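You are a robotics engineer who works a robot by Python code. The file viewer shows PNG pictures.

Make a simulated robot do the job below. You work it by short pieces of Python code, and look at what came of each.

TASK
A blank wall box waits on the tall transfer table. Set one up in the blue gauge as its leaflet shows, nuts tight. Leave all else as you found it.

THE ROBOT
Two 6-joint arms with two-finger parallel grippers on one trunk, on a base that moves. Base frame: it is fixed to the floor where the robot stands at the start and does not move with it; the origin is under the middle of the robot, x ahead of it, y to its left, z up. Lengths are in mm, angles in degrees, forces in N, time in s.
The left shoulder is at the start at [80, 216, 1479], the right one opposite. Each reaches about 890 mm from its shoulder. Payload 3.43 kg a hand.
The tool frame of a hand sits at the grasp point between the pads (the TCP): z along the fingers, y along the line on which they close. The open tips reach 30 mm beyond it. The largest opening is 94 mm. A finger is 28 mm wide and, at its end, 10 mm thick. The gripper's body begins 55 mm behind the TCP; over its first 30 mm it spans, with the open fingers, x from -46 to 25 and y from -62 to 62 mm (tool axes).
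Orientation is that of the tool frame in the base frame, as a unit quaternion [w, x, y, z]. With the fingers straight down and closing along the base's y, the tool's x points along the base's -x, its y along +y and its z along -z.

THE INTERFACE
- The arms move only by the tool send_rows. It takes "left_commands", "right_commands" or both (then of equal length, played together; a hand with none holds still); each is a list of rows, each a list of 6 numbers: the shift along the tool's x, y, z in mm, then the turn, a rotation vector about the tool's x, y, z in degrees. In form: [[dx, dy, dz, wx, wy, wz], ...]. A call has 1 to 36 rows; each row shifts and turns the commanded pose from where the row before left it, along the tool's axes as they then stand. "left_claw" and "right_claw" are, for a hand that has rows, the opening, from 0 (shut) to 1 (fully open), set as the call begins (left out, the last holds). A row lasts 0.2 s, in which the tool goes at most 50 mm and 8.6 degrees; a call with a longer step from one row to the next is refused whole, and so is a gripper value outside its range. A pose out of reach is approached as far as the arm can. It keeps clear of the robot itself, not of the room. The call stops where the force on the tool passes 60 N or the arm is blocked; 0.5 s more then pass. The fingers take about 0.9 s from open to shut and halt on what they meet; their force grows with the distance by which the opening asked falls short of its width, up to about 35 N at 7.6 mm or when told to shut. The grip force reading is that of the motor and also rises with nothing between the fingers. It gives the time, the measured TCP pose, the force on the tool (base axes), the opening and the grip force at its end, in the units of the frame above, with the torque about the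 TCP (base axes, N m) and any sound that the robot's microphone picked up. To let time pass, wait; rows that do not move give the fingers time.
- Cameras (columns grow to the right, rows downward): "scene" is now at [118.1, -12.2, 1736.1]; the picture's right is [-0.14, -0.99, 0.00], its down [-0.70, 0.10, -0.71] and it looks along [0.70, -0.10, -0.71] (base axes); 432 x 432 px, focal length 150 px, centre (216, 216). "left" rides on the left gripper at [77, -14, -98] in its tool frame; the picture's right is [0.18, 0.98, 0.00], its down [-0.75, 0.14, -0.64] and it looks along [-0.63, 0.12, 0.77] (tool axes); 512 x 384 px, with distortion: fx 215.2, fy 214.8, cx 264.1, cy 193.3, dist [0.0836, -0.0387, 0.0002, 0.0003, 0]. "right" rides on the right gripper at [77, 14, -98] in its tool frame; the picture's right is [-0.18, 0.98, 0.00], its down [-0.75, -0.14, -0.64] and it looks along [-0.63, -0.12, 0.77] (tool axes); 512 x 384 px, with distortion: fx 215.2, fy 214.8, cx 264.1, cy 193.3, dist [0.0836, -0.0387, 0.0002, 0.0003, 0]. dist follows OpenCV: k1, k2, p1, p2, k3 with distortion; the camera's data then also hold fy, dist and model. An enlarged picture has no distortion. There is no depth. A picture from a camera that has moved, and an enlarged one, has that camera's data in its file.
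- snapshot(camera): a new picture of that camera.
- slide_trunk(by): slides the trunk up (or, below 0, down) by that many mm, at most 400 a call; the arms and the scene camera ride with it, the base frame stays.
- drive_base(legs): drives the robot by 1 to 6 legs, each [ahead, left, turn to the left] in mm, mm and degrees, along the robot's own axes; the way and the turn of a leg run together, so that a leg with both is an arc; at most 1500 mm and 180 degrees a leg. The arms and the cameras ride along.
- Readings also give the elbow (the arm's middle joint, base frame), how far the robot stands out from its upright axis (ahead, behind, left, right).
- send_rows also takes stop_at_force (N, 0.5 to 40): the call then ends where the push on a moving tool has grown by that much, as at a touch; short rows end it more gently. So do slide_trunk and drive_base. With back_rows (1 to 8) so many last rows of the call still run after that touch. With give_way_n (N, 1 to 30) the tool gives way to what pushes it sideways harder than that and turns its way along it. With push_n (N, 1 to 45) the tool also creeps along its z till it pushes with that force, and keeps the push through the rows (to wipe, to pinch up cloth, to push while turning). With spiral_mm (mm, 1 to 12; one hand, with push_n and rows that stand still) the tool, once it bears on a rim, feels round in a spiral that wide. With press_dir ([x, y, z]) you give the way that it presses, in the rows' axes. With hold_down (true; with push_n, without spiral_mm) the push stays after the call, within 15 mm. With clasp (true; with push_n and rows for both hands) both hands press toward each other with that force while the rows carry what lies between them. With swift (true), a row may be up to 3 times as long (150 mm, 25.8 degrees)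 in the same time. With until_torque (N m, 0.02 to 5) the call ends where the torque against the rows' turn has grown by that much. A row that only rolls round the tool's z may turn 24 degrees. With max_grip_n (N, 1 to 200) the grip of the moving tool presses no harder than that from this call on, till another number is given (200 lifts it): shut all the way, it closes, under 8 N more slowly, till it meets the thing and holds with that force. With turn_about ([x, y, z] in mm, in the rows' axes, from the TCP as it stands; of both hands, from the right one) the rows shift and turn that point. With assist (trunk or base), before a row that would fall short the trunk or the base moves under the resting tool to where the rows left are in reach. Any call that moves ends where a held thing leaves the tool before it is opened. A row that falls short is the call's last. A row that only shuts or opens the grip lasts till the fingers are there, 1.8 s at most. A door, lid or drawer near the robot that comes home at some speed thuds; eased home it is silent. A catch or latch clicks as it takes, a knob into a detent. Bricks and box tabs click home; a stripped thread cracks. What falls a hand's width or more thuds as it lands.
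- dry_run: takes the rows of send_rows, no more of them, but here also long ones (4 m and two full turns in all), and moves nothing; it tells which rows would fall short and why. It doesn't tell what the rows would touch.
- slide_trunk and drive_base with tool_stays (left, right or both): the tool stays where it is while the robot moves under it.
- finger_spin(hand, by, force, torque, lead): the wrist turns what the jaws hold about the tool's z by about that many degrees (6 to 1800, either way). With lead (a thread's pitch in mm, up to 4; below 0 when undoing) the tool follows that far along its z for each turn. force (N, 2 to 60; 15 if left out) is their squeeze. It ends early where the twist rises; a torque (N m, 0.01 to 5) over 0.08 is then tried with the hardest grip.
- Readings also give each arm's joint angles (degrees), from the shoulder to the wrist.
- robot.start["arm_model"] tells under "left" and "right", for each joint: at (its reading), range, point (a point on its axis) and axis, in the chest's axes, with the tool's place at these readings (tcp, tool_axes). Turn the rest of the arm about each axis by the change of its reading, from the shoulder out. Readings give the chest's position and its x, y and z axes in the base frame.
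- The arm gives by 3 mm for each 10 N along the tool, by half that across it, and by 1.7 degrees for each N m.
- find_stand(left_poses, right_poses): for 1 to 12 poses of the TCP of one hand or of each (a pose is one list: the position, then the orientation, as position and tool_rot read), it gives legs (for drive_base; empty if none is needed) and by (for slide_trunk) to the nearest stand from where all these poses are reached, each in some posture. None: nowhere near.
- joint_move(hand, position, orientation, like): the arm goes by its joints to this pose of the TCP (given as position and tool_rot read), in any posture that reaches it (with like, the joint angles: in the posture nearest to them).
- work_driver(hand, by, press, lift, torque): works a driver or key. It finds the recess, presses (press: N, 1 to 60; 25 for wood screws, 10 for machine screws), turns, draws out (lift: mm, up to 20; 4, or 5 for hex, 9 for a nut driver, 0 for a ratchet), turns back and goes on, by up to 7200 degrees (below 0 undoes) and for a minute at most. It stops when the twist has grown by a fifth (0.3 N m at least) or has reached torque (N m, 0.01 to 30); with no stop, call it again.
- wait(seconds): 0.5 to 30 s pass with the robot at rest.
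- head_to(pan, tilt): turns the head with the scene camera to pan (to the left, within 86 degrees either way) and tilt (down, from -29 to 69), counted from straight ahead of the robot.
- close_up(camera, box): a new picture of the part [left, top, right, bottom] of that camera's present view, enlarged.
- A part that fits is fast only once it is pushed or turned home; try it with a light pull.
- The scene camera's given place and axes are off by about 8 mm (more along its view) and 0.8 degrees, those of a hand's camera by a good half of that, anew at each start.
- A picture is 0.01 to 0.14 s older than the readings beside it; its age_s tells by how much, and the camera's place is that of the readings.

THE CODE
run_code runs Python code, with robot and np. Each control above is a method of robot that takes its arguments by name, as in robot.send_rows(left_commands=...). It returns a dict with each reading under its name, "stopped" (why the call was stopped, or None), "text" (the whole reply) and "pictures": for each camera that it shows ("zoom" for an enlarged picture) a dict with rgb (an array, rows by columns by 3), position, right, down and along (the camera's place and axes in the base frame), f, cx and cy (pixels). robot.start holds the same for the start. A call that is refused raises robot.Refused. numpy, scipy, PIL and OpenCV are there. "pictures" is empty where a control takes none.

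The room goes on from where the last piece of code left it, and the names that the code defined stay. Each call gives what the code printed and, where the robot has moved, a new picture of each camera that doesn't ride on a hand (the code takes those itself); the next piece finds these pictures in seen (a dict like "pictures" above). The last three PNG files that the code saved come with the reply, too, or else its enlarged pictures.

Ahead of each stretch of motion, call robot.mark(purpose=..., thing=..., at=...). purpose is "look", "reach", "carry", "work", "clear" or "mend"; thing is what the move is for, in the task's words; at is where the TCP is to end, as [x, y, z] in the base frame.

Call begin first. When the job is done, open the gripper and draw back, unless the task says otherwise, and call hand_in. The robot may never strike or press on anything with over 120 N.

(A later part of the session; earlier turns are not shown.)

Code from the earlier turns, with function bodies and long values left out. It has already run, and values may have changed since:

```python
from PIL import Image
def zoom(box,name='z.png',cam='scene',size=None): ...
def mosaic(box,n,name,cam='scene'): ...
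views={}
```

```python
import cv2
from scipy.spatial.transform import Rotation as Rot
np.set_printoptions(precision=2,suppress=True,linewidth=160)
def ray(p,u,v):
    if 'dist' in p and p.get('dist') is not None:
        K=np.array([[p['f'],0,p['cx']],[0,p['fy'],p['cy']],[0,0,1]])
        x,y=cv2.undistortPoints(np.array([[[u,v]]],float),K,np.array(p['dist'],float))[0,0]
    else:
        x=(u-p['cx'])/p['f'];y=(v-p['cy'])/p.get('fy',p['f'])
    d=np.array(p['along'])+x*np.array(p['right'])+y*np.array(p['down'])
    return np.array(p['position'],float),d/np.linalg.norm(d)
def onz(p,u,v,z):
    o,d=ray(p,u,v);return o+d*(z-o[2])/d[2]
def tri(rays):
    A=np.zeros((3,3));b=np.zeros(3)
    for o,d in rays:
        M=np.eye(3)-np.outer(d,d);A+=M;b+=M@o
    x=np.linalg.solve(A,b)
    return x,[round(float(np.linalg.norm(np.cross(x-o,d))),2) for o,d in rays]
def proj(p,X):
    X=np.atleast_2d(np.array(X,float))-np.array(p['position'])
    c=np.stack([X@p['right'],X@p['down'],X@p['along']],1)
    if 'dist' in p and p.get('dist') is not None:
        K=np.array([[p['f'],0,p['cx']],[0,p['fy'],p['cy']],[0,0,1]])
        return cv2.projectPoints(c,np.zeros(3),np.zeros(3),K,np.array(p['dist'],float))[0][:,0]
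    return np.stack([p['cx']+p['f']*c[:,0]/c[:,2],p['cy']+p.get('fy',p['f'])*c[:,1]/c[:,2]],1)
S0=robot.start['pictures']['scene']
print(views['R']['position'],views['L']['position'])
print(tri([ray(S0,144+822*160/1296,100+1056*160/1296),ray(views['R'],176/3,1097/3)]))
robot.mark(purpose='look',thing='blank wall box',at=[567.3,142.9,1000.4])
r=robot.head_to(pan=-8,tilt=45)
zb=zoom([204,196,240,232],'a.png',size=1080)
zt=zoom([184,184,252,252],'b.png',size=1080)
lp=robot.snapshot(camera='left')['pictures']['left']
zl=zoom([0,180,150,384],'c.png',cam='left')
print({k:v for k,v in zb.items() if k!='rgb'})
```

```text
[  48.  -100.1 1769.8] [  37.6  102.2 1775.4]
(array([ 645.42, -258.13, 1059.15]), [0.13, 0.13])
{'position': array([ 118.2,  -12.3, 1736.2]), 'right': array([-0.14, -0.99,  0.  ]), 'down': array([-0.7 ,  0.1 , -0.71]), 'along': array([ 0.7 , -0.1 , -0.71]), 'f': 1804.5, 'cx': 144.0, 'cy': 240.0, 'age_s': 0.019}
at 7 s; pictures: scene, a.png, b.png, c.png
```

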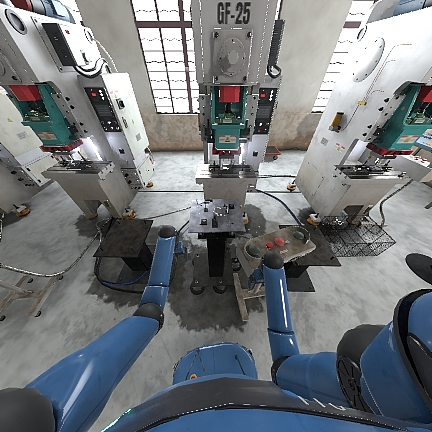

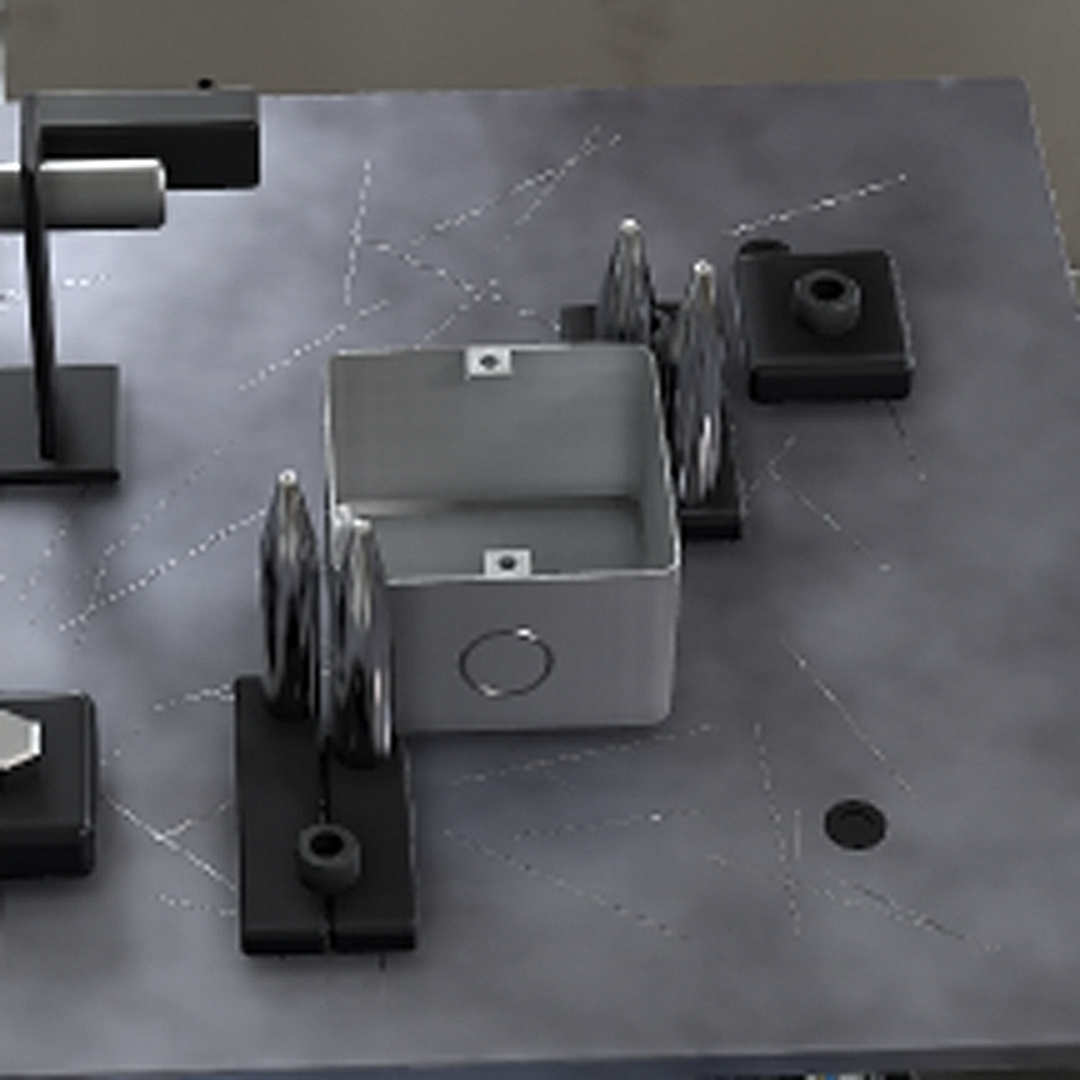

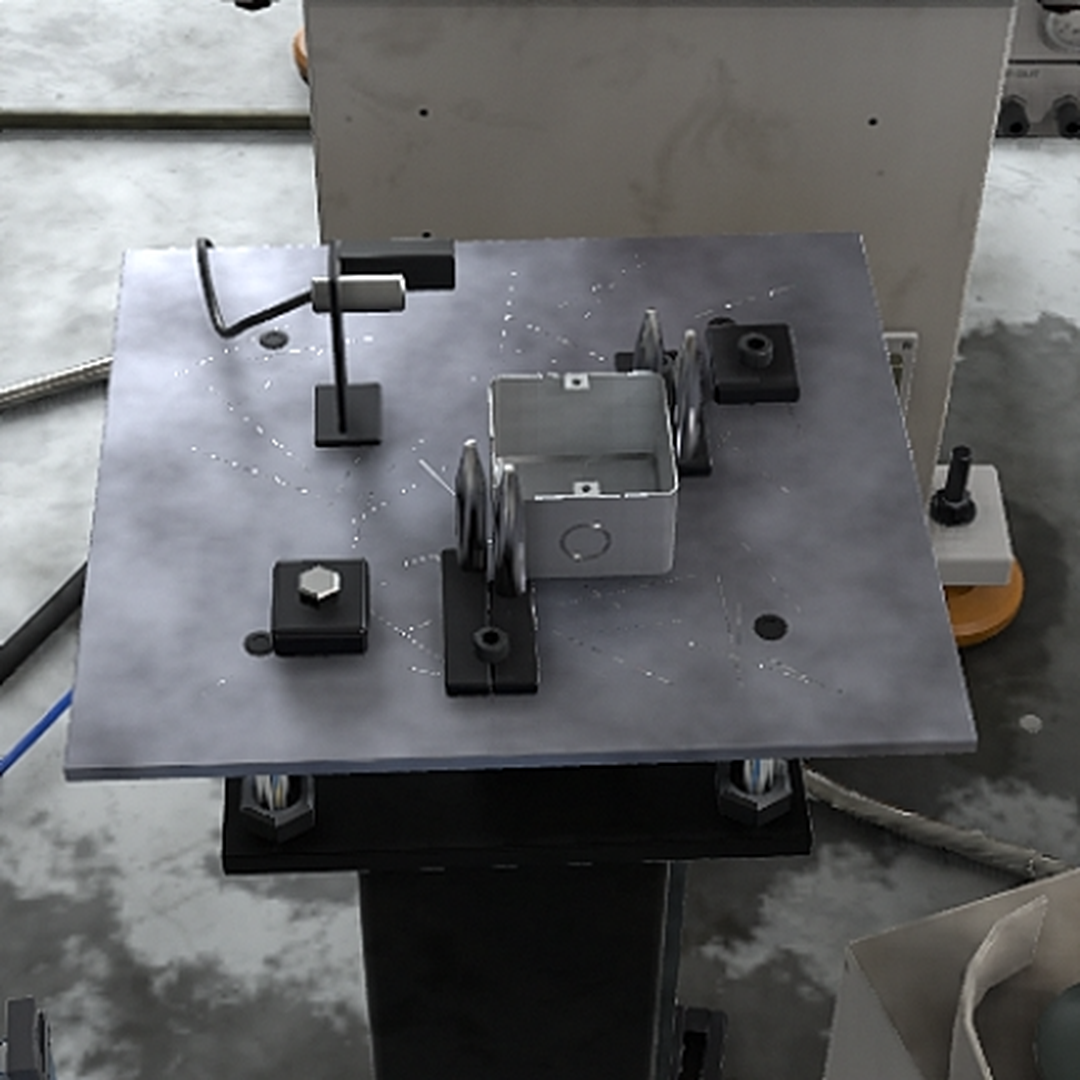

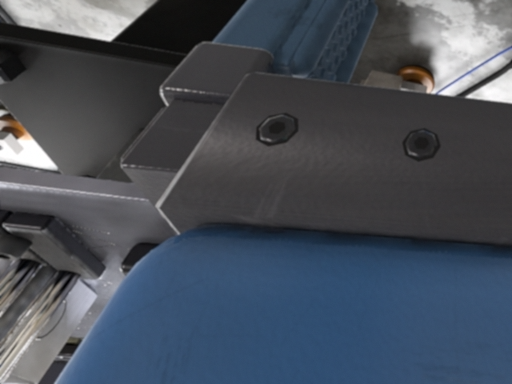

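```python
s=2.5
for z in [1050,1060,1070]:
    T=[onz(zt,u/s,v/s,z) for u,v in [(64,768),(976,742),(861,233),(124,250)]]
    print(z,np.array(T),[np.linalg.norm(T[i]-T[i-1]) for i in range(4)], np.degrees(np.arctan2(*(T[0]-T[1])[1::-1])))
zT=1060
b1=onz(zb,420/s,733/s,zT);b2=onz(zb,650/s,724/s,zT);print(b1,b2)
for h in [40,45,48,50,52]:
    C=np.array([onz(zb,u/s,v/s,zT+h) for u,v in [(327,353),(652,344),(679,570),(390,583),(489,361),(507,563)]])
    print(h,C,np.linalg.norm(C[0]-C[1]),np.linalg.norm(C[2]-C[1]),np.linalg.norm(C[4]-C[5]))
print(robot.start['text'])
```

```text
1050 [[ 686.42   72.7  1050.  ]
 [ 652.13 -261.54 1050.  ]
 [ 951.59 -292.09 1050.  ]
 [ 985.93   43.23 1050.  ]] [np.float64(300.9575426087428), np.float64(335.9982437272695), np.float64(301.01674649176914), np.float64(337.0721231644896)] 84.142336574316
1060 [[ 678.14   71.47 1060.  ]
 [ 644.35 -257.91 1060.  ]
 [ 939.45 -288.01 1060.  ]
 [ 973.29   42.42 1060.  ]] [np.float64(296.5716850947709), np.float64(331.1017376980175), np.float64(296.63002619897145), np.float64(332.1599674786183)] 84.142336574316
1070 [[ 669.86   70.23 1070.  ]
 [ 636.57 -254.27 1070.  ]
 [ 927.3  -283.93 1070.  ]
 [ 960.64   41.61 1070.  ]] [np.float64(292.18582758079924), np.float64(326.2052316687656), np.float64(292.2433059061739), np.float64(327.247811792747)] 84.142336574316
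[ 747.2  -112.56 1060.  ] [ 743.17 -159.91 1060.  ]
40 [[ 821.53 -103.44 1100.  ]
 [ 814.86 -171.83 1100.  ]
 [ 747.23 -164.73 1100.  ]
 [ 751.59 -106.76 1100.  ]
 [ 814.32 -136.87 1100.  ]
 [ 753.98 -130.87 1100.  ]] 68.71978875674456 67.99718991617195 60.64156087941864
45 [[ 816.01 -102.72 1105.  ]
 [ 809.38 -170.58 1105.  ]
 [ 742.29 -163.53 1105.  ]
 [ 746.61 -106.02 1105.  ]
 [ 808.85 -135.89 1105.  ]
 [ 748.98 -129.94 1105.  ]] 68.17970868163654 67.46278886370281 60.16496892029071
48 [[ 812.69 -102.29 1108.  ]
 [ 806.1  -169.83 1108.  ]
 [ 739.32 -162.81 1108.  ]
 [ 743.62 -105.58 1108.  ]
 [ 805.57 -135.31 1108.  ]
 [ 745.99 -129.38 1108.  ]] 67.85566063657173 67.14214823222136 59.87901374481409
50 [[ 810.48 -102.01 1110.  ]
 [ 803.91 -169.33 1110.  ]
 [ 737.34 -162.33 1110.  ]
 [ 741.63 -105.28 1110.  ]
 [ 803.38 -134.91 1110.  ]
 [ 743.99 -129.   1110.  ]] 67.63962860652852 66.92838781123369 59.68837696116301
52 [[ 808.27 -101.72 1112.  ]
 [ 801.72 -168.82 1112.  ]
 [ 735.37 -161.85 1112.  ]
 [ 739.64 -104.98 1112.  ]
 [ 801.19 -134.52 1112.  ]
 [ 741.99 -128.63 1112.  ]] 67.4235965764853 66.71462739024602 59.49774017751192
t: 0.0
left_position: [567.3, 142.9, 1000.4]
left_tool_rot: [0.0, 0.0, 1.0, 0.001]
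left_contact_force: [0.3, -0.4, -0.1]
left_wrist_torque: [0.0, 0.0, -0.01]
left_gripper_width: 93.9
left_gripper_force: 0.0
left_joint angles: [-8.3, 23.1, 0.0, 81.7, 0.0, -104.8, 8.3]
left_elbow: [253.9, 190.5, 1158.1]
right_position: [378.7, -264.4, 999.6]
right_tool_rot: [0.0, 0.0, 1.0, 0.0]
right_contact_force: [0.4, 0.7, -0.9]
right_wrist_torque: [-0.01, 0.02, 0.01]
right_gripper_width: 94.1
right_gripper_force: 0.2
right_joint angles: [9.2, -6.7, 0.0, 119.8, 0.0, -113.1, -9.2]
right_elbow: [73.7, -216.6, 1118.8]
trunk travel left (down, up): [-810.0, 30.0]
robot x, y, heading: [-4.4, -0.0, 0.1]
stands out: [614.0, 332.0, 304.0, 326.0]
chest position: [-0.2, -0.4, 1479.3]
chest axes: [[1.0, 0.0, -0.0002], [0.0, 1.0, 0.0], [0.0002, 0.0, 1.0]]
head pan, tilt: [-7.9, 45.1]
at 7 s; pictures: none, as the robot has not moved
```

```python
def getmosaic(n=4):
    w=432/n;rows=[]
    for j in range(n):
        rows.append(np.hstack([zoom([i*w,j*w,(i+1)*w,(j+1)*w],None)['rgb'] for i in range(n)]))
    p=dict(robot.snapshot(camera='scene')['pictures']['scene'])
    p['rgb']=np.vstack(rows);p['f']*=n;p['cx']*=n;p['cy']*=n
    return p
def topdown(p,z,xr,yr,mm,name,grid=100,flip=False):
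    xs=np.arange(xr[1],xr[0],-mm);ys=np.arange(yr[1],yr[0],-mm)
    if flip: xs=xs[::-1];ys=ys[::-1]
    Y,X=np.meshgrid(ys,xs)
    P=np.stack([X.ravel(),Y.ravel(),np.full(X.size,z)],1)
    uv=proj(p,P)
    bad=((P-p['position'])@p['along'])<=1
    uv[bad]=-10
    off=0 if 'dist' in p else 0.5
    im=cv2.remap(p['rgb'],(uv[:,0]-off).reshape(X.shape).astype(np.float32),(uv[:,1]-off).reshape(X.shape).astype(np.float32),cv2.INTER_CUBIC)
    ov=im.copy()
    for x in np.arange(np.ceil(xr[0]/grid)*grid,xr[1],grid):
        v=int(round(abs(x-xs[0])/mm));cv2.line(ov,(0,v),(im.shape[1],v),(255,255,0),1)
    for y in np.arange(np.ceil(yr[0]/grid)*grid,yr[1],grid):
        u=int(round(abs(y-ys[0])/mm));cv2.line(ov,(u,0),(u,im.shape[0]),(255,255,0),1)
    im=cv2.addWeighted(im,0.7,ov,0.3,0)
    for x in np.arange(np.ceil(xr[0]/grid)*grid,xr[1],grid):
        v=int(round(abs(x-xs[0])/mm));cv2.putText(im,'%d'%x,(2,v-2),0,0.4,(255,0,0),1)
    for y in np.arange(np.ceil(yr[0]/grid)*grid,yr[1],grid):
        u=int(round(abs(y-ys[0])/mm));cv2.putText(im,'%d'%y,(u+2,12),0,0.4,(255,0,0),1)
    Image.fromarray(im).save(name)
M0=getmosaic()
print(M0['f'])
topdown(M0,0,(-400,1400),(-1000,1000),2,'a.png',200)
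topdown(M0,900,(0,1100),(-800,400),1.2,'b.png',100)
def Rdown(yaw,lean=0):
    # yaw: direction the hand camera faces; fingers down
    return Rot.from_euler('z',yaw,degrees=True)*Rot.from_euler('y',180-lean,degrees=True)
def quat(R):
    q=R.as_quat();return [float(q[3]),float(q[0]),float(q[1]),float(q[2])]
def RQ(q): return Rot.from_quat([q[1],q[2],q[3],q[0]])
print(robot.find_stand(right_poses=[[776,-132,1110]+quat(Rdown(-5.8)),[776,-132,1210]+quat(Rdown(-5.8))])['text'])
print(tri([ray(S0,144+745*160/1296,100+1242*160/1296),ray(views['R'],190/3,1230/3)]),tri([ray(S0,144+757*160/1296,100+1160*160/1296),ray(views['R'],177/3,1192/3)]),tri([ray(S0,144+1095*160/1296,100+1148*160/1296),ray(views['R'],355/3,969/3)]))
```

```text
601.6
legs: None
by: None
(array([ 514.35, -174.45, 1057.94]), [8.33, 8.33]) (array([ 597.54, -203.98, 1009.8 ]), [0.21, 0.21]) (array([ 554.68, -428.32, 1041.79]), [0.76, 0.76])
at 7 s; pictures: scene, a.png, b.png
```

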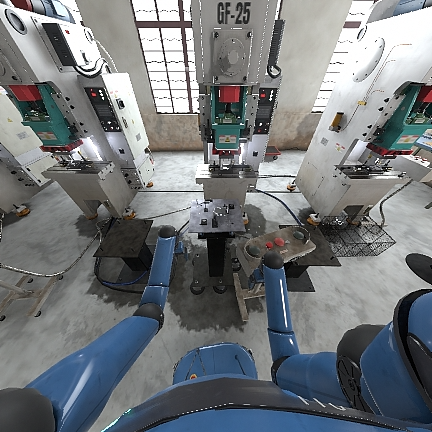

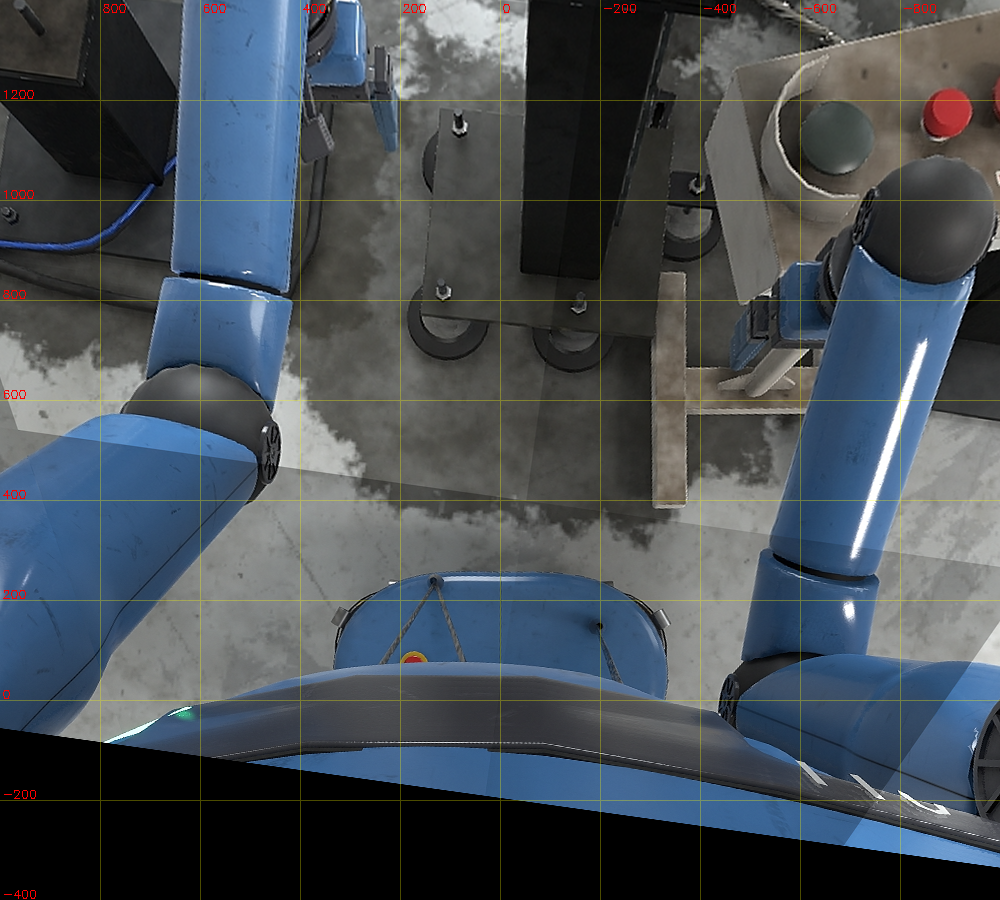

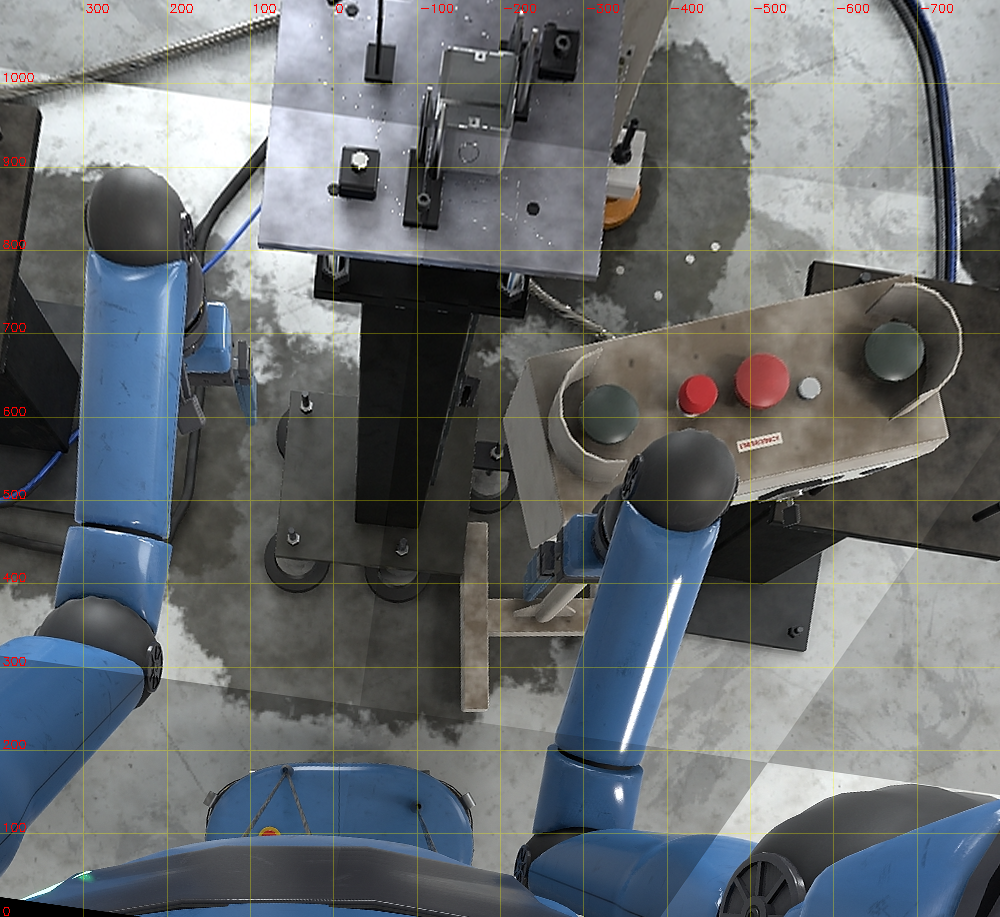

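```python
from scipy.optimize import least_squares
AM=robot.start['arm_model']
def fk(hand,q,pts=False):
    m=AM[hand];R=np.eye(3);t=np.zeros(3);P=[]
    for i in range(7):
        a=np.array(m['axis'][i]);p=np.array(m['point'][i])
        P.append(R@p+t)
        if np.linalg.norm(a)<.5: continue
        Ri=Rot.from_rotvec(a/np.linalg.norm(a)*np.radians(q[i]-m['at'][i])).as_matrix()
        t=t+R@(p-Ri@p);R=R@Ri
    pos=R@np.array(m['tcp'])+t;Rt=R@np.array(m['tool_axes']).T
    return (pos,Rt,P) if pts else (pos,Rt)
ST=dict(robot.start)
def upd(r):
    for k,v in r.items():
        if k not in('pictures','text'): ST[k]=v
    return r
def chest(): return np.array(ST['chest position'],float),np.array(ST['chest axes'],float).T
def ik(hand,pos,R,q0=None,ch=None):
    cp,cR=ch if ch is not None else chest()
    p=cR.T@(np.array(pos)-cp);Rm=cR.T@R.as_matrix()
    q0=np.array(ST[hand+'_joint angles'] if q0 is None else q0,float)
    idx=[0,1,3,4,5,6];rg=np.array(AM[hand]['range'])[idx]
    def f(x):
        q=np.zeros(7);q[idx]=x;a,b=fk(hand,q)
        return np.r_[a-p,200*Rot.from_matrix(b.T@Rm).as_rotvec()]
    s=least_squares(f,np.clip(q0[idx],rg[:,0]+.01,rg[:,1]-.01),bounds=(rg[:,0],rg[:,1]))
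    q=np.zeros(7);q[idx]=s.x
    return q,float(np.linalg.norm(s.fun))
def chest_at(x,y,h,z=1479.3): return np.array([x,y,z],float),Rot.from_euler('z',h,degrees=True).as_matrix()
for ch,lean in [(chest_at(0,0,0),0),(chest_at(0,0,0),20),(chest_at(0,0,0),25),(chest_at(0,0,18),0),(chest_at(40,0,15),0)]:
    for z in [1110,1200]:
        print(ch[0],lean,z,ik('right',[776,-132,z],Rdown(-5.8,lean),ch=ch))
print(robot.find_stand(right_poses=[[776,-132,1110]+quat(Rdown(-5.8))])['text'])
print(robot.find_stand(left_poses=[[776,-132,1110]+quat(Rdown(-5.8))])['text'])
def pose(hand): return np.array(ST[hand+'_position'],float),RQ(ST[hand+'_tool_rot'])
def rel(p0,R0,p1,R1):
    return list(map(float,np.r_[R0.inv().apply(np.array(p1)-p0),np.degrees((R0.inv()*R1).as_rotvec())]))
def dry(hand,wps):
    p,R=pose(hand);rows=[]
    for p1,R1 in wps:
        rows.append(rel(p,R,p1,R1));p,R=np.array(p1,float),R1
    print(robot.dry_run(**{hand+'_commands':rows})['text'])
dry('right',[([400,-264,1130],Rdown(0,25)),([776,-132,1200],Rdown(-5.8,20)),([776,-132,1110],Rdown(-5.8,20)),([776,-132,1110],Rdown(-5.8,0))])
```

```text
[   0.     0.  1479.3] 0 1110 (array([ -6.85,  70.55,   0.  ,  12.47,   0.01, -77.87,  12.65]), 25.841175431933234)
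[   0.     0.  1479.3] 0 1200 (array([ -6.85,  77.97,   0.  ,  12.47,   0.01, -87.42,  12.65]), 14.862111883186122)
[   0.     0.  1479.3] 20 1110 (array([ -8.24,  53.51,   0.  ,  44.69,  -4.84, -78.81,  14.17]), 1.4821083171055097e-12)
[   0.     0.  1479.3] 20 1200 (array([ -8.24,  56.82,   0.  ,  54.38,  -4.75, -91.76,  13.08]), 9.119654683746372e-14)
[   0.     0.  1479.3] 25 1110 (array([ -8.61,  49.13,   0.  ,  52.06,  -6.19, -76.96,  14.51]), 2.7738011050751945e-13)
[   0.     0.  1479.3] 25 1200 (array([ -8.61,  52.98,   0.  ,  60.9 ,  -6.03, -89.59,  13.15]), 9.196324119865162e-14)
[   0.     0.  1479.3] 0 1110 (array([ 13.63,  54.35,   0.  ,  45.25,   0.  , -99.61,  10.17]), 2.446077736248253e-12)
[   0.     0.  1479.3] 0 1200 (array([  13.63,   58.11,    0.  ,   54.01,    0.  , -112.14,   10.17]), 3.4727803883113554e-13)
[  40.     0.  1479.3] 0 1110 (array([   9.73,   47.11,    0.  ,   59.41,    0.  , -106.53,   11.07]), 2.3898163176316817e-13)
[  40.     0.  1479.3] 0 1200 (array([   9.73,   52.76,    0.  ,   63.67,    0.  , -115.  ,   11.07]), 14.05725113268833)
legs: [[150.0, 0.0, 0.0]]
by: 0.0
legs: [[150.0, -75.0, 0.0], [0.0, 0.0, -15.0]]
by: 0.0
right hand would fall short: row 4 (row 4: the arm is stretched; short by 1.0 mm and 10.0 degrees; no clear posture reaches the last pose from here; it does with the base 100.0 mm ahead and 0.0 to the left; it does with the tool turned by [-3.0, -30.0, 0.0] degrees about the base axes; with assist the robot looks for a place from which the rows are in reach)
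at 7 s; pictures: scene
```

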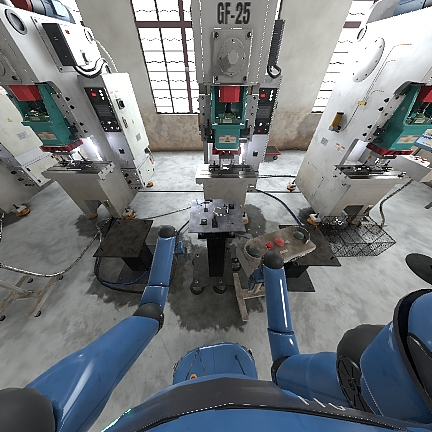

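```python
from scipy.spatial.transform import Slerp
def plan(hand,wps,step=38,astep=7,blend=40,start=None,n=None):
    p,R=pose(hand) if start is None else start
    P=[p]+[np.array(w[0],float) for w in wps];Rs=[R]+[w[1] for w in wps]
    seg=[max(np.linalg.norm(P[i+1]-P[i]),np.degrees((Rs[i].inv()*Rs[i+1]).magnitude())*step/astep,1e-3) for i in range(len(wps))]
    S=np.r_[0,np.cumsum(seg)];L=S[-1]
    sl=Slerp(S,Rot.concatenate(Rs));P=np.array(P)
    def at(s):
        w=min(blend,s,L-s) if len(wps)>1 else 0
        ss=np.clip(s+np.linspace(-w,w,21),0,L)
        return np.array([np.interp(ss,S,P[:,k]).mean() for k in range(3)]),sl(ss).mean()
    m=n or max(1,int(np.ceil(L/step)))
    while True:
        v=np.minimum(1,np.minimum(np.arange(1,m+1),np.arange(m,0,-1))/2.5)
        if n or L*v.max()/v.sum()<=step: break
        m+=1
    ss=np.clip(np.cumsum(v)/v.sum()*L,0,L);ss[-1]=L
    poses=[at(s) for s in ss];rows=[]
    for p1,R1 in poses:
        rows.append(rel(p,R,p1,R1));p,R=p1,R1
    return rows,poses
def show(r,hands=('left','right')):
    print('t',r.get('t'),'stopped:',r['stopped'])
    for h in hands:
        e=(RQ(r[h+'_tool_rot'])*Rot.from_euler('y',180,degrees=True)).as_euler('ZYX',degrees=True)
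        print(h,r[h+'_position'],'ypr',e,'F',r[h+'_contact_force'],'T',r[h+'_wrist_torque'],'w',r[h+'_gripper_width'],'gf',r[h+'_gripper_force'],'q',r[h+'_joint angles'])
    known=('t:','left_','right_','trunk travel','robot x','stands out','chest ','head pan')
    for l in r['text'].split('\n'):
        if not l.startswith(known) or 'mean' in l: print('  >',l)
    print('base',r.get('robot x, y, heading'),'chest',r.get('chest position'))
def go(hand,wps,claw=None,step=38,astep=7,blend=40,hold=0,quiet=False,**kw):
    rows,_=plan(hand,wps,step,astep,blend)
    rows+= [[0.]*6]*hold
    assert len(rows)<=36,len(rows)
    a={hand+'_commands':rows}
    if claw is not None:a[hand+'_claw']=float(claw)
    r=upd(robot.send_rows(**a,**kw))
    if not quiet: show(r,(hand,))
    return r
def drygo(hand,wps,step=38,astep=7,blend=40):
    rows,ps=plan(hand,wps,step,astep,blend)
    t=robot.dry_run(**{hand+'_commands':rows})['text'];print(len(rows),t);return t
def grip(hand,claw,n=1,**kw):
    r=upd(robot.send_rows(**{hand+'_commands':[[0.]*6]*n,hand+'_claw':float(claw)},**kw));show(r,(hand,));return r
def snap(cam,name=None,scale=2,rot=False):
    p=robot.snapshot(camera=cam)['pictures'][cam]
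    if name:
        im=Image.fromarray(p['rgb']);im=im.resize((im.width*scale,im.height*scale),Image.LANCZOS)
        if rot: im=im.rotate(180)
        im.save(name)
    return p
c0=np.array([-4.4,0,0])
hov=Rot.from_euler('z',-18,degrees=True).apply(np.array([770,-132,1195])-c0)+c0
print(hov)
wps=[([372,-268,1110],Rdown(-4,18)),([430,-285,1185],Rdown(-10,30)),([560,-325,1200],Rdown(-17,22)),(hov,Rdown(-23.8,0))]
rows,ps=plan('right',wps);q=None
for p,R in ps:
    q,e=ik('right',p,R,q);print(p,q,round(e,1))
t=drygo('right',wps)
```

```text
[ 691.31 -364.84 1195.  ]
[ 377.83 -264.87 1013.93] [   9.5    -7.17    0.    122.69    0.33 -113.2    -8.85] 0.0
[ 376.09 -265.8  1042.58] [  10.14   -8.34    0.    129.07    0.99 -113.78   -8.14] 0.0
[ 374.33 -267.06 1078.27] [  10.96   -9.2     0.    136.35    1.83 -114.42   -7.16] 0.0
[ 380.16 -269.97 1111.44] [  11.57   -8.25    0.    141.43    2.31 -115.     -5.79] 0.3
[ 396.17 -275.08 1141.26] [  11.79   -5.47    0.    143.89    2.14 -115.     -4.01] 2.0
[ 418.76 -281.74 1167.35] [  11.72   -1.32    0.    144.1     1.42 -115.     -2.11] 3.5
[ 446.28 -290.05 1183.95] [  11.67    3.59    0.    141.26    0.52 -115.     -0.55] 6.3
[ 478.96 -300.06 1190.65] [  11.72    9.12    0.    135.27   -0.35 -115.      0.71] 9.9
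[ 513.07 -310.56 1194.59] [  11.82   14.93    0.    127.92   -1.16 -115.      1.91] 12.3
[ 547.21 -321.05 1197.81] [  11.98   20.94    0.    119.6    -1.77 -115.      3.2 ] 13.8
[ 581.45 -331.5  1198.85] [  12.29   27.43    0.    109.41   -1.88 -115.      4.68] 16.0
[ 615.77 -341.92 1197.88] [  12.73   34.91    0.     96.51   -1.48 -115.      6.34] 17.5
[ 650.1  -352.34 1196.57] [  13.17   43.94    0.     80.29   -0.85 -115.      8.08] 13.1
[ 677.57 -360.67 1195.52] [  13.51   52.11    0.     65.33   -0.28 -115.      9.46] 1.3
[ 691.31 -364.84 1195.  ] [  13.67   56.52    0.     56.38    0.01 -112.9    10.13] 0.0
15 right hand would fall short: row 6, 7, 8, 9, 10, 11, 12, 13, 14, 15 (row 6: joint 5 at its end (1 is at the shoulder); short by 13.0 mm and 1.0 degrees; another posture of the arm reaches the last pose; with assist the robot looks for a place from which the rows are in reach)
at 7 s; pictures: scene
```

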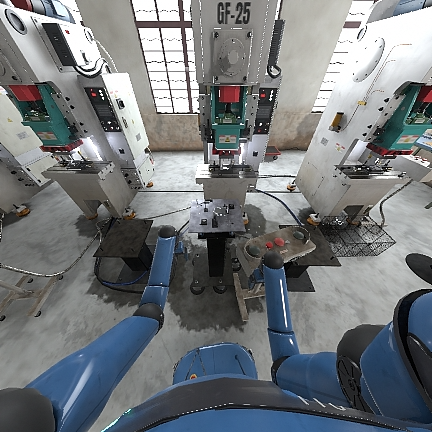

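```python
hov=Rot.from_euler('z',-18,degrees=True).apply(np.array([765,-131,1195])-c0)+c0
wps=[([368,-268,1115],Rdown(-4,23)),([440,-287,1170],Rdown(-10,35)),([560,-325,1185],Rdown(-17,27)),(hov,Rdown(-23.8,7))]
rows,ps=plan('right',wps);q=None
for p,R in ps:
    q,e=ik('right',p,R,q);print(p,q,round(e,1))
t=drygo('right',wps)
```

```text
[ 377.49 -264.81 1012.61] [   9.52   -7.44    0.    122.7     0.36 -112.68   -8.93] 0.0
[ 375.08 -265.62 1038.64] [  10.22   -9.25    0.    129.08    1.11 -112.11   -8.4 ] 0.0
[ 372.06 -266.63 1071.17] [  11.16  -11.17    0.    136.41    2.09 -111.1    -7.7 ] 0.0
[ 373.53 -268.57 1102.06] [  12.01  -11.96    0.    142.18    2.92 -109.89   -6.77] 0.0
[ 387.92 -273.15 1128.2 ] [  12.34  -10.21    0.    144.74    2.98 -108.73   -5.19] 0.0
[ 413.99 -280.16 1149.88] [  12.08   -6.39    0.    144.36    2.15 -107.46   -3.1 ] 0.0
[ 443.67 -288.55 1165.77] [  11.78   -1.29    0.    141.73    0.99 -107.4    -1.18] 0.0
[ 475.91 -298.37 1174.44] [  11.66    4.91    0.    136.6    -0.15 -108.93    0.37] 0.0
[ 509.71 -309.07 1178.71] [  11.7    11.48    0.    129.61   -1.16 -110.76    1.69] 0.0
[ 543.56 -319.72 1182.79] [  11.79   17.88    0.    121.8    -2.02 -111.94    3.05] 0.0
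[ 577.55 -330.1  1186.24] [  12.01   24.71    0.    112.48   -2.42 -113.32    4.52] 0.0
[ 611.69 -340.22 1189.07] [  12.34   32.13    0.    101.15   -2.33 -114.52    6.16] 0.0
[ 645.86 -350.28 1191.77] [  12.7    39.98    0.     87.85   -1.99 -114.47    7.91] 0.0
[ 673.19 -358.32 1193.92] [  12.98   46.85    0.     75.29   -1.61 -113.1     9.35] 0.0
[ 686.86 -362.35 1195.  ] [  13.12   50.67    0.     68.01   -1.39 -111.8    10.09] 0.0
15 every row is in reach
at 7 s; pictures: scene
```

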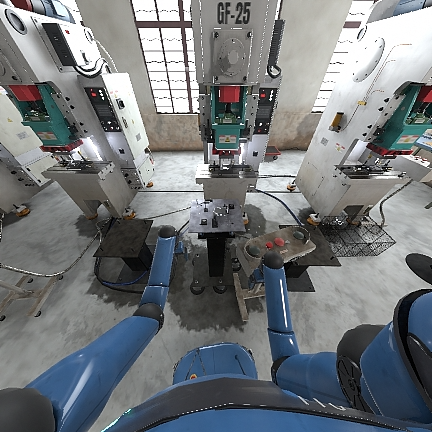

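```python
robot.mark(purpose='reach',thing='blank wall box',at=[776,-132,1112])
r=go('right',wps)
H1=snap('right','a.png')
zoom([190,170,300,280],'b.png',size=900)
```

```text
t 10.3 stopped: None
right [685.5, -361.2, 1193.3] ypr [-23.94  -6.74   0.26] F [0.5, -0.5, 0.1] T [0.0, 0.01, 0.0] w 94.1 gf 0.1 q [13.2, 50.5, 0.0, 68.4, -1.2, -112.3, 10.3]
  > right joints allow a turn about the tool's z of: [160.0, -180.0]
base [-4.4, -0.0, 0.1] chest [-0.1, -0.4, 1479.3]
at 10 s; pictures: scene, a.png, b.png
```

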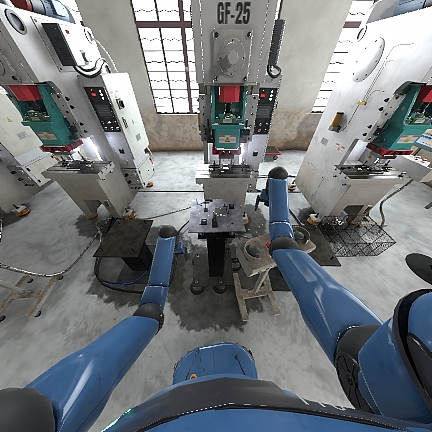

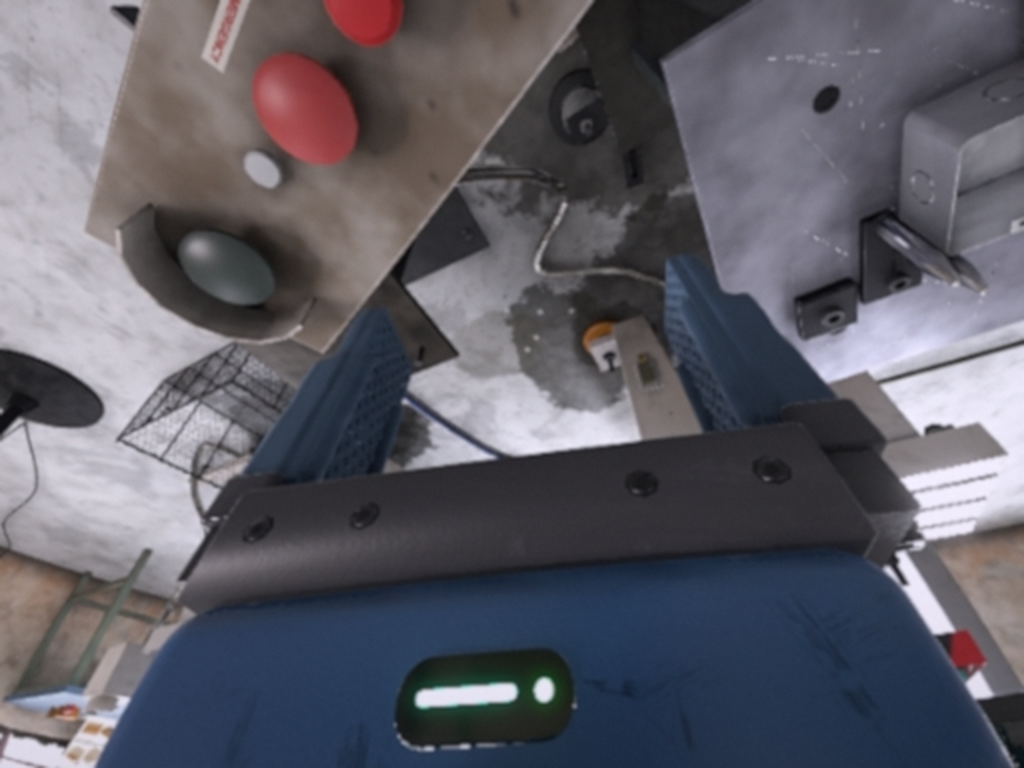

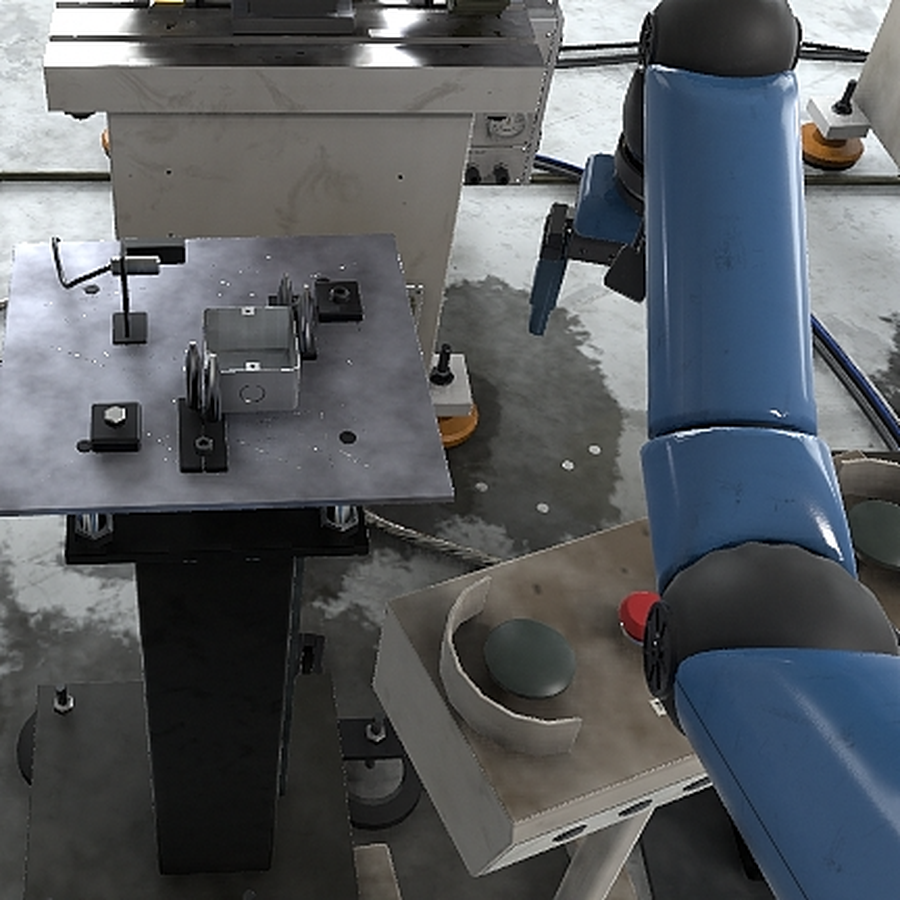

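```python
print('corner',tri([ray(H1,662/2,62/2),ray(zt,976/s,742/s)]))
print('hole',tri([ray(H1,826/2,99/2),ray(zb,856/s,824/s)]))
print('pin1',tri([ray(H1,984/2,293/2),ray(zb,628/s,222/s)]))
print('pin2',tri([ray(H1,957/2,283/2),ray(zb,703/s,264/s)]))
print('lug',tri([ray(H1,1020/2,224/2),ray(zb,489/s,361/s)]))
print('boxc',tri([ray(H1,961/2,150/2),ray(zb,677/s,568/s)]))
```

```text
corner (array([ 697.46, -280.12,  994.81]), [2.61, 2.61])
hole (array([ 764.9 , -211.96,  999.77]), [1.71, 1.71])
pin1 (array([ 882.3 , -180.03, 1075.72]), [0.35, 0.35])
pin2 (array([ 863.65, -193.56, 1077.2 ]), [0.6, 0.6])
lug (array([ 871.46, -147.09, 1047.89]), [0.08, 0.08])
boxc (array([ 801.74, -176.94, 1047.81]), [1.61, 1.61])
at 10 s; pictures: none, as the robot has not moved
```

```python
def leg_to(x,y,h,frm=None):
    x0,y0,h0=ST['robot x, y, heading'] if frm is None else frm
    th=(h-h0+180)%360-180;t=np.radians(th)
    d=Rot.from_euler('z',-h0,degrees=True).apply([x-x0,y-y0,0])[:2]
    V=np.eye(2) if abs(t)<1e-4 else np.array([[np.sin(t),-(1-np.cos(t))],[1-np.cos(t),np.sin(t)]])/t
    a=np.linalg.solve(V,d);return [float(a[0]),float(a[1]),float(th)]
lg=leg_to(70,0,17.1);print(lg)
robot.mark(purpose='reach',thing='blank wall box',at=[839,-144,1053])
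r=upd(robot.drive_base(legs=[lg]));show(r)
H2=snap('right','a.png')
zoom([200,150,320,270],'b.png',size=900)
```

```text
[73.83400750426092, -11.166343784587125, 17.0]
t 11.9 stopped: None
left [572.6, 306.2, 1001.0] ypr [17.14 -0.13  0.1 ] F [0.8, -0.6, 0.3] T [0.0, -0.02, -0.02] w 93.9 gf 0.1 q [-8.3, 23.1, 0.0, 81.7, 0.0, -104.8, 8.3]
right [833.7, -143.3, 1195.5] ypr [-6.8  -6.87  0.41] F [0.1, 0.4, 0.6] T [0.02, -0.03, -0.02] w 94.1 gf 0.1 q [13.2, 50.3, 0.0, 68.8, -1.2, -112.3, 10.3]
base [77.2, 1.7, 17.1] chest [73.2, -1.3, 1478.8]
at 12 s; pictures: scene, a.png, b.png
```

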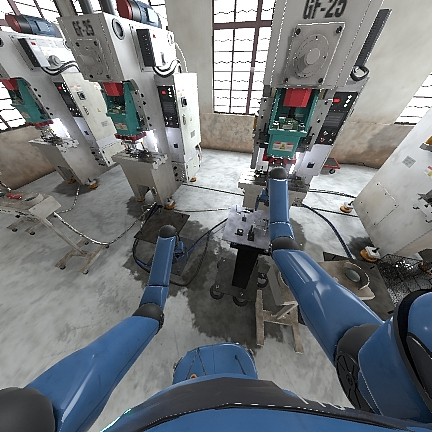

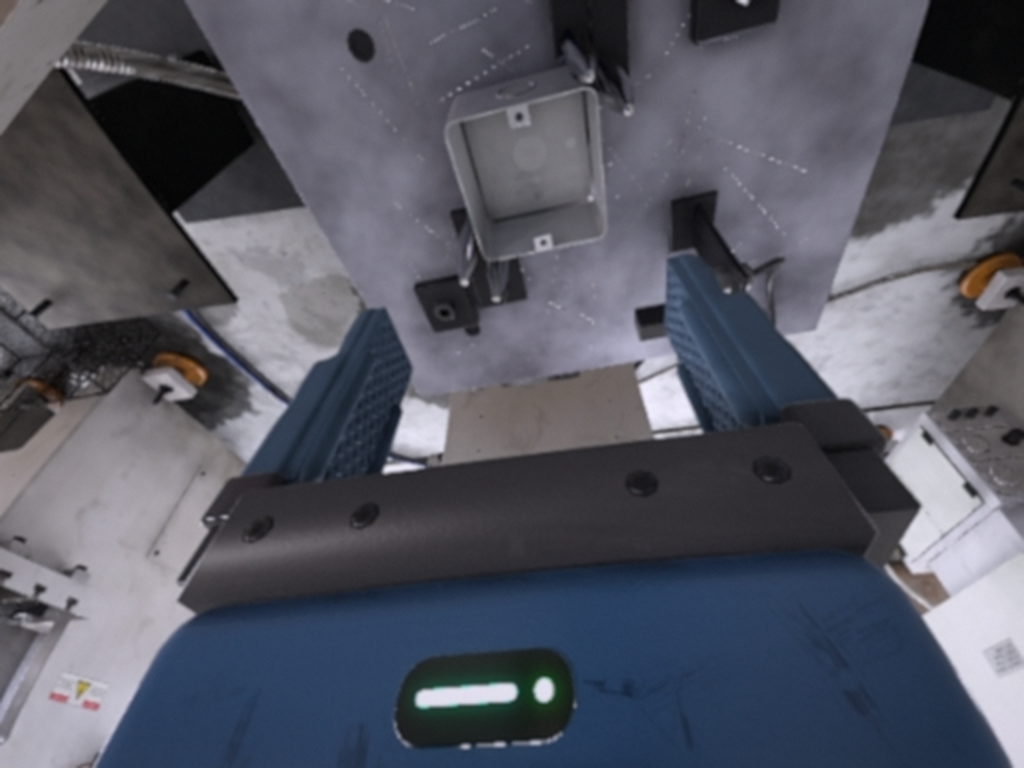

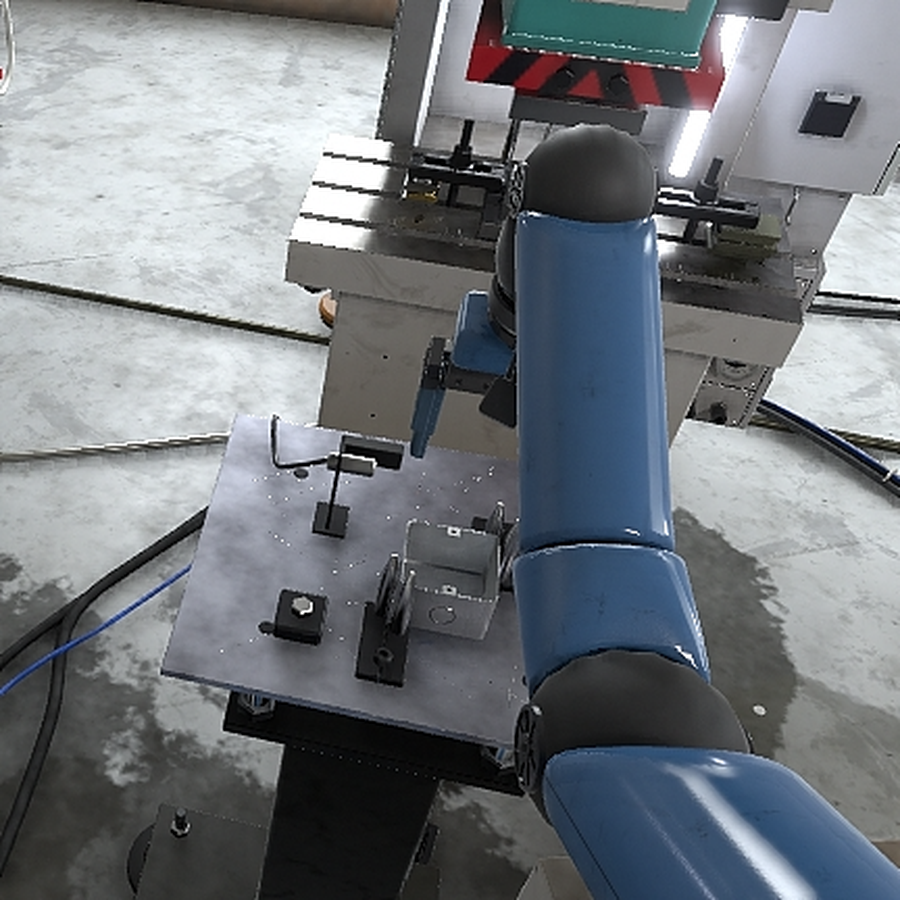

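```python
Z2=zoom([185,15,375,157.5],'a.png',cam='right',size=1280)
for nm,a,b,c in [('lugfar',(543,242),(1020,224),(489,361)),('pin1',(497,299),(984,293),(628,222)),('pin2',(464,284),(957,283),(703,264)),('hole',(361,45),(826,99),(856,824))]:
    r2=ray(H2,a[0]/2-.5,a[1]/2-.5);r1=ray(H1,b[0]/2-.5,b[1]/2-.5);r0=ray(zb,c[0]/s,c[1]/s)
    print(nm,tri([r2,r1]),tri([r2,r0]))
print(tri([ray(H2,518/2,117/2),ray(zb,507/s,563/s)]))
print({k:v for k,v in Z2.items() if k!='rgb'},{k:v for k,v in H2.items() if k!='rgb'})
```

```text
lugfar (array([ 874.61, -143.44, 1042.45]), [1.53, 1.53]) (array([ 868.2 , -144.08, 1051.1 ]), [2.4, 2.4])
pin1 (array([ 886.53, -176.36, 1069.3 ]), [1.68, 1.68]) (array([ 880.65, -176.61, 1076.68]), [3.18, 3.18])
pin2 (array([ 869.93, -189.78, 1069.65]), [0.62, 0.62]) (array([ 869.01, -191.95, 1071.85]), [3.17, 3.17])
hole (array([ 768.42, -208.34,  993.02]), [1.2, 1.2]) (array([ 767.65, -210.87,  993.14]), [3.18, 3.18])
(array([ 807.94, -138.5 , 1046.28]), [2.39, 2.39])
{'position': array([ 747.2, -118.7, 1281.8]), 'right': array([0.3 , 0.95, 0.03]), 'down': array([ 0.65, -0.22,  0.73]), 'along': array([ 0.7 , -0.2 , -0.69]), 'f': 589.7, 'cx': 214.1, 'cy': 475.9, 'age_s': 0.022} {'position': array([ 747.2, -118.7, 1281.8]), 'right': array([0.3 , 0.95, 0.03]), 'down': array([ 0.65, -0.22,  0.73]), 'along': array([ 0.7 , -0.2 , -0.69]), 'f': 215.2, 'cx': 264.1, 'cy': 193.3, 'fy': 214.8, 'dist': array([ 0.08, -0.04,  0.  ,  0.  ,  0.  ]), 'model': 'radial', 'age_s': 0.022}
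at 12 s; pictures: a.png
```

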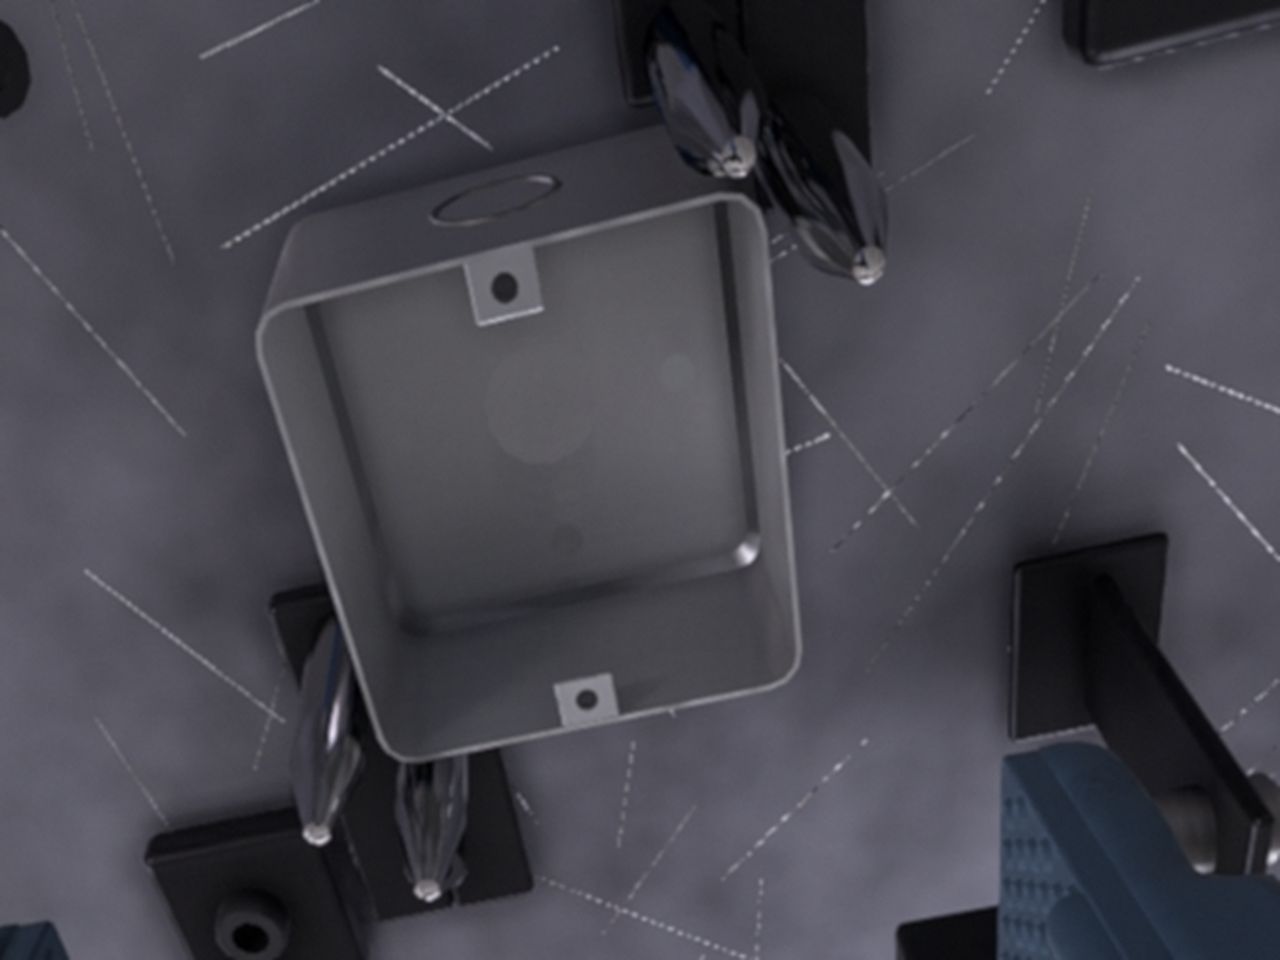

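```python
def lineint(a,b,c,d):
    h=lambda p:np.array([p[0],p[1],1.])
    x=np.cross(np.cross(h(a),h(b)),np.cross(h(c),h(d)));return x[:2]/x[2]
top=((300,297),(715,194));rt=((764,230),(801,650));bt=((770,690),(420,760));lf=((378,735),(258,355))
cs=[lineint(*top,*lf),lineint(*top,*rt),lineint(*bt,*rt),lineint(*bt,*lf)]
for z in [1042,1046]:
    C=np.array([onz(Z2,u/2.5,v/2.5,z) for u,v in cs]);L=np.array([onz(Z2,u/2.5,v/2.5,z) for u,v in [(505,287),(587,699)]])
    print(z,C.mean(0),[round(np.linalg.norm(C[i]-C[i-1]),1) for i in range(4)],[round(np.degrees(np.arctan2(*(C[i]-C[i-1])[1::-1])),1) for i in range(4)],L.mean(0),np.linalg.norm(L[0]-L[1]),np.degrees(np.arctan2(*(L[1]-L[0])[1::-1])))
print([onz(Z2,u/2.5,v/2.5,1071) for u,v in [(735,158),(868,265),(316,833),(427,888)]])
def overlay(p,segs,name,scale=2.5,pts=[]):
    im=cv2.resize(p['rgb'],None,fx=scale,fy=scale,interpolation=cv2.INTER_CUBIC)
    for sg in segs:
        uv=proj(p,sg)*scale
        cv2.polylines(im,[np.round((uv-.5)*16).astype(np.int32)],False,(255,255,0),1,cv2.LINE_AA,4)
    for q in pts:
        uv=proj(p,q)[0]*scale;cv2.drawMarker(im,(int(uv[0]),int(uv[1])),(255,0,0),cv2.MARKER_CROSS,14,1)
    Image.fromarray(im).save(name)
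Z3=zoom([120,90,420,315],None,cam='right')
p,R=pose('right')
segs=[p+R.apply([[14,y,-30],[14,y,30],[-14,y,30],[-14,y,-30]]) for y in (47,-47)]+[p+R.apply([[0,47,-30],[0,47,30],[0,-47,30],[0,-47,-30]])]
overlay(Z3,segs,'a.png')
```

```text
1042 [ 842.08 -139.07 1042.  ] [np.float64(75.3), np.float64(74.7), np.float64(75.6), np.float64(75.1)] [np.float64(174.5), np.float64(84.5), np.float64(-5.1), np.float64(-95.7)] [ 841.98 -138.95 1042.  ] 65.26946340501429 -5.401256964451154
1046 [ 840.5  -138.73 1046.  ] [np.float64(74.1), np.float64(73.4), np.float64(74.3), np.float64(73.9)] [np.float64(174.5), np.float64(84.5), np.float64(-5.1), np.float64(-95.7)] [ 840.4  -138.61 1046.  ] 64.18073173854208 -5.401256964451118
[array([ 797.34, -103.26, 1071.  ]), array([ 813.5 ,  -89.53, 1071.  ]), array([ 868.07, -188.23, 1071.  ]), array([ 884.  , -174.65, 1071.  ])]
at 12 s; pictures: a.png
```

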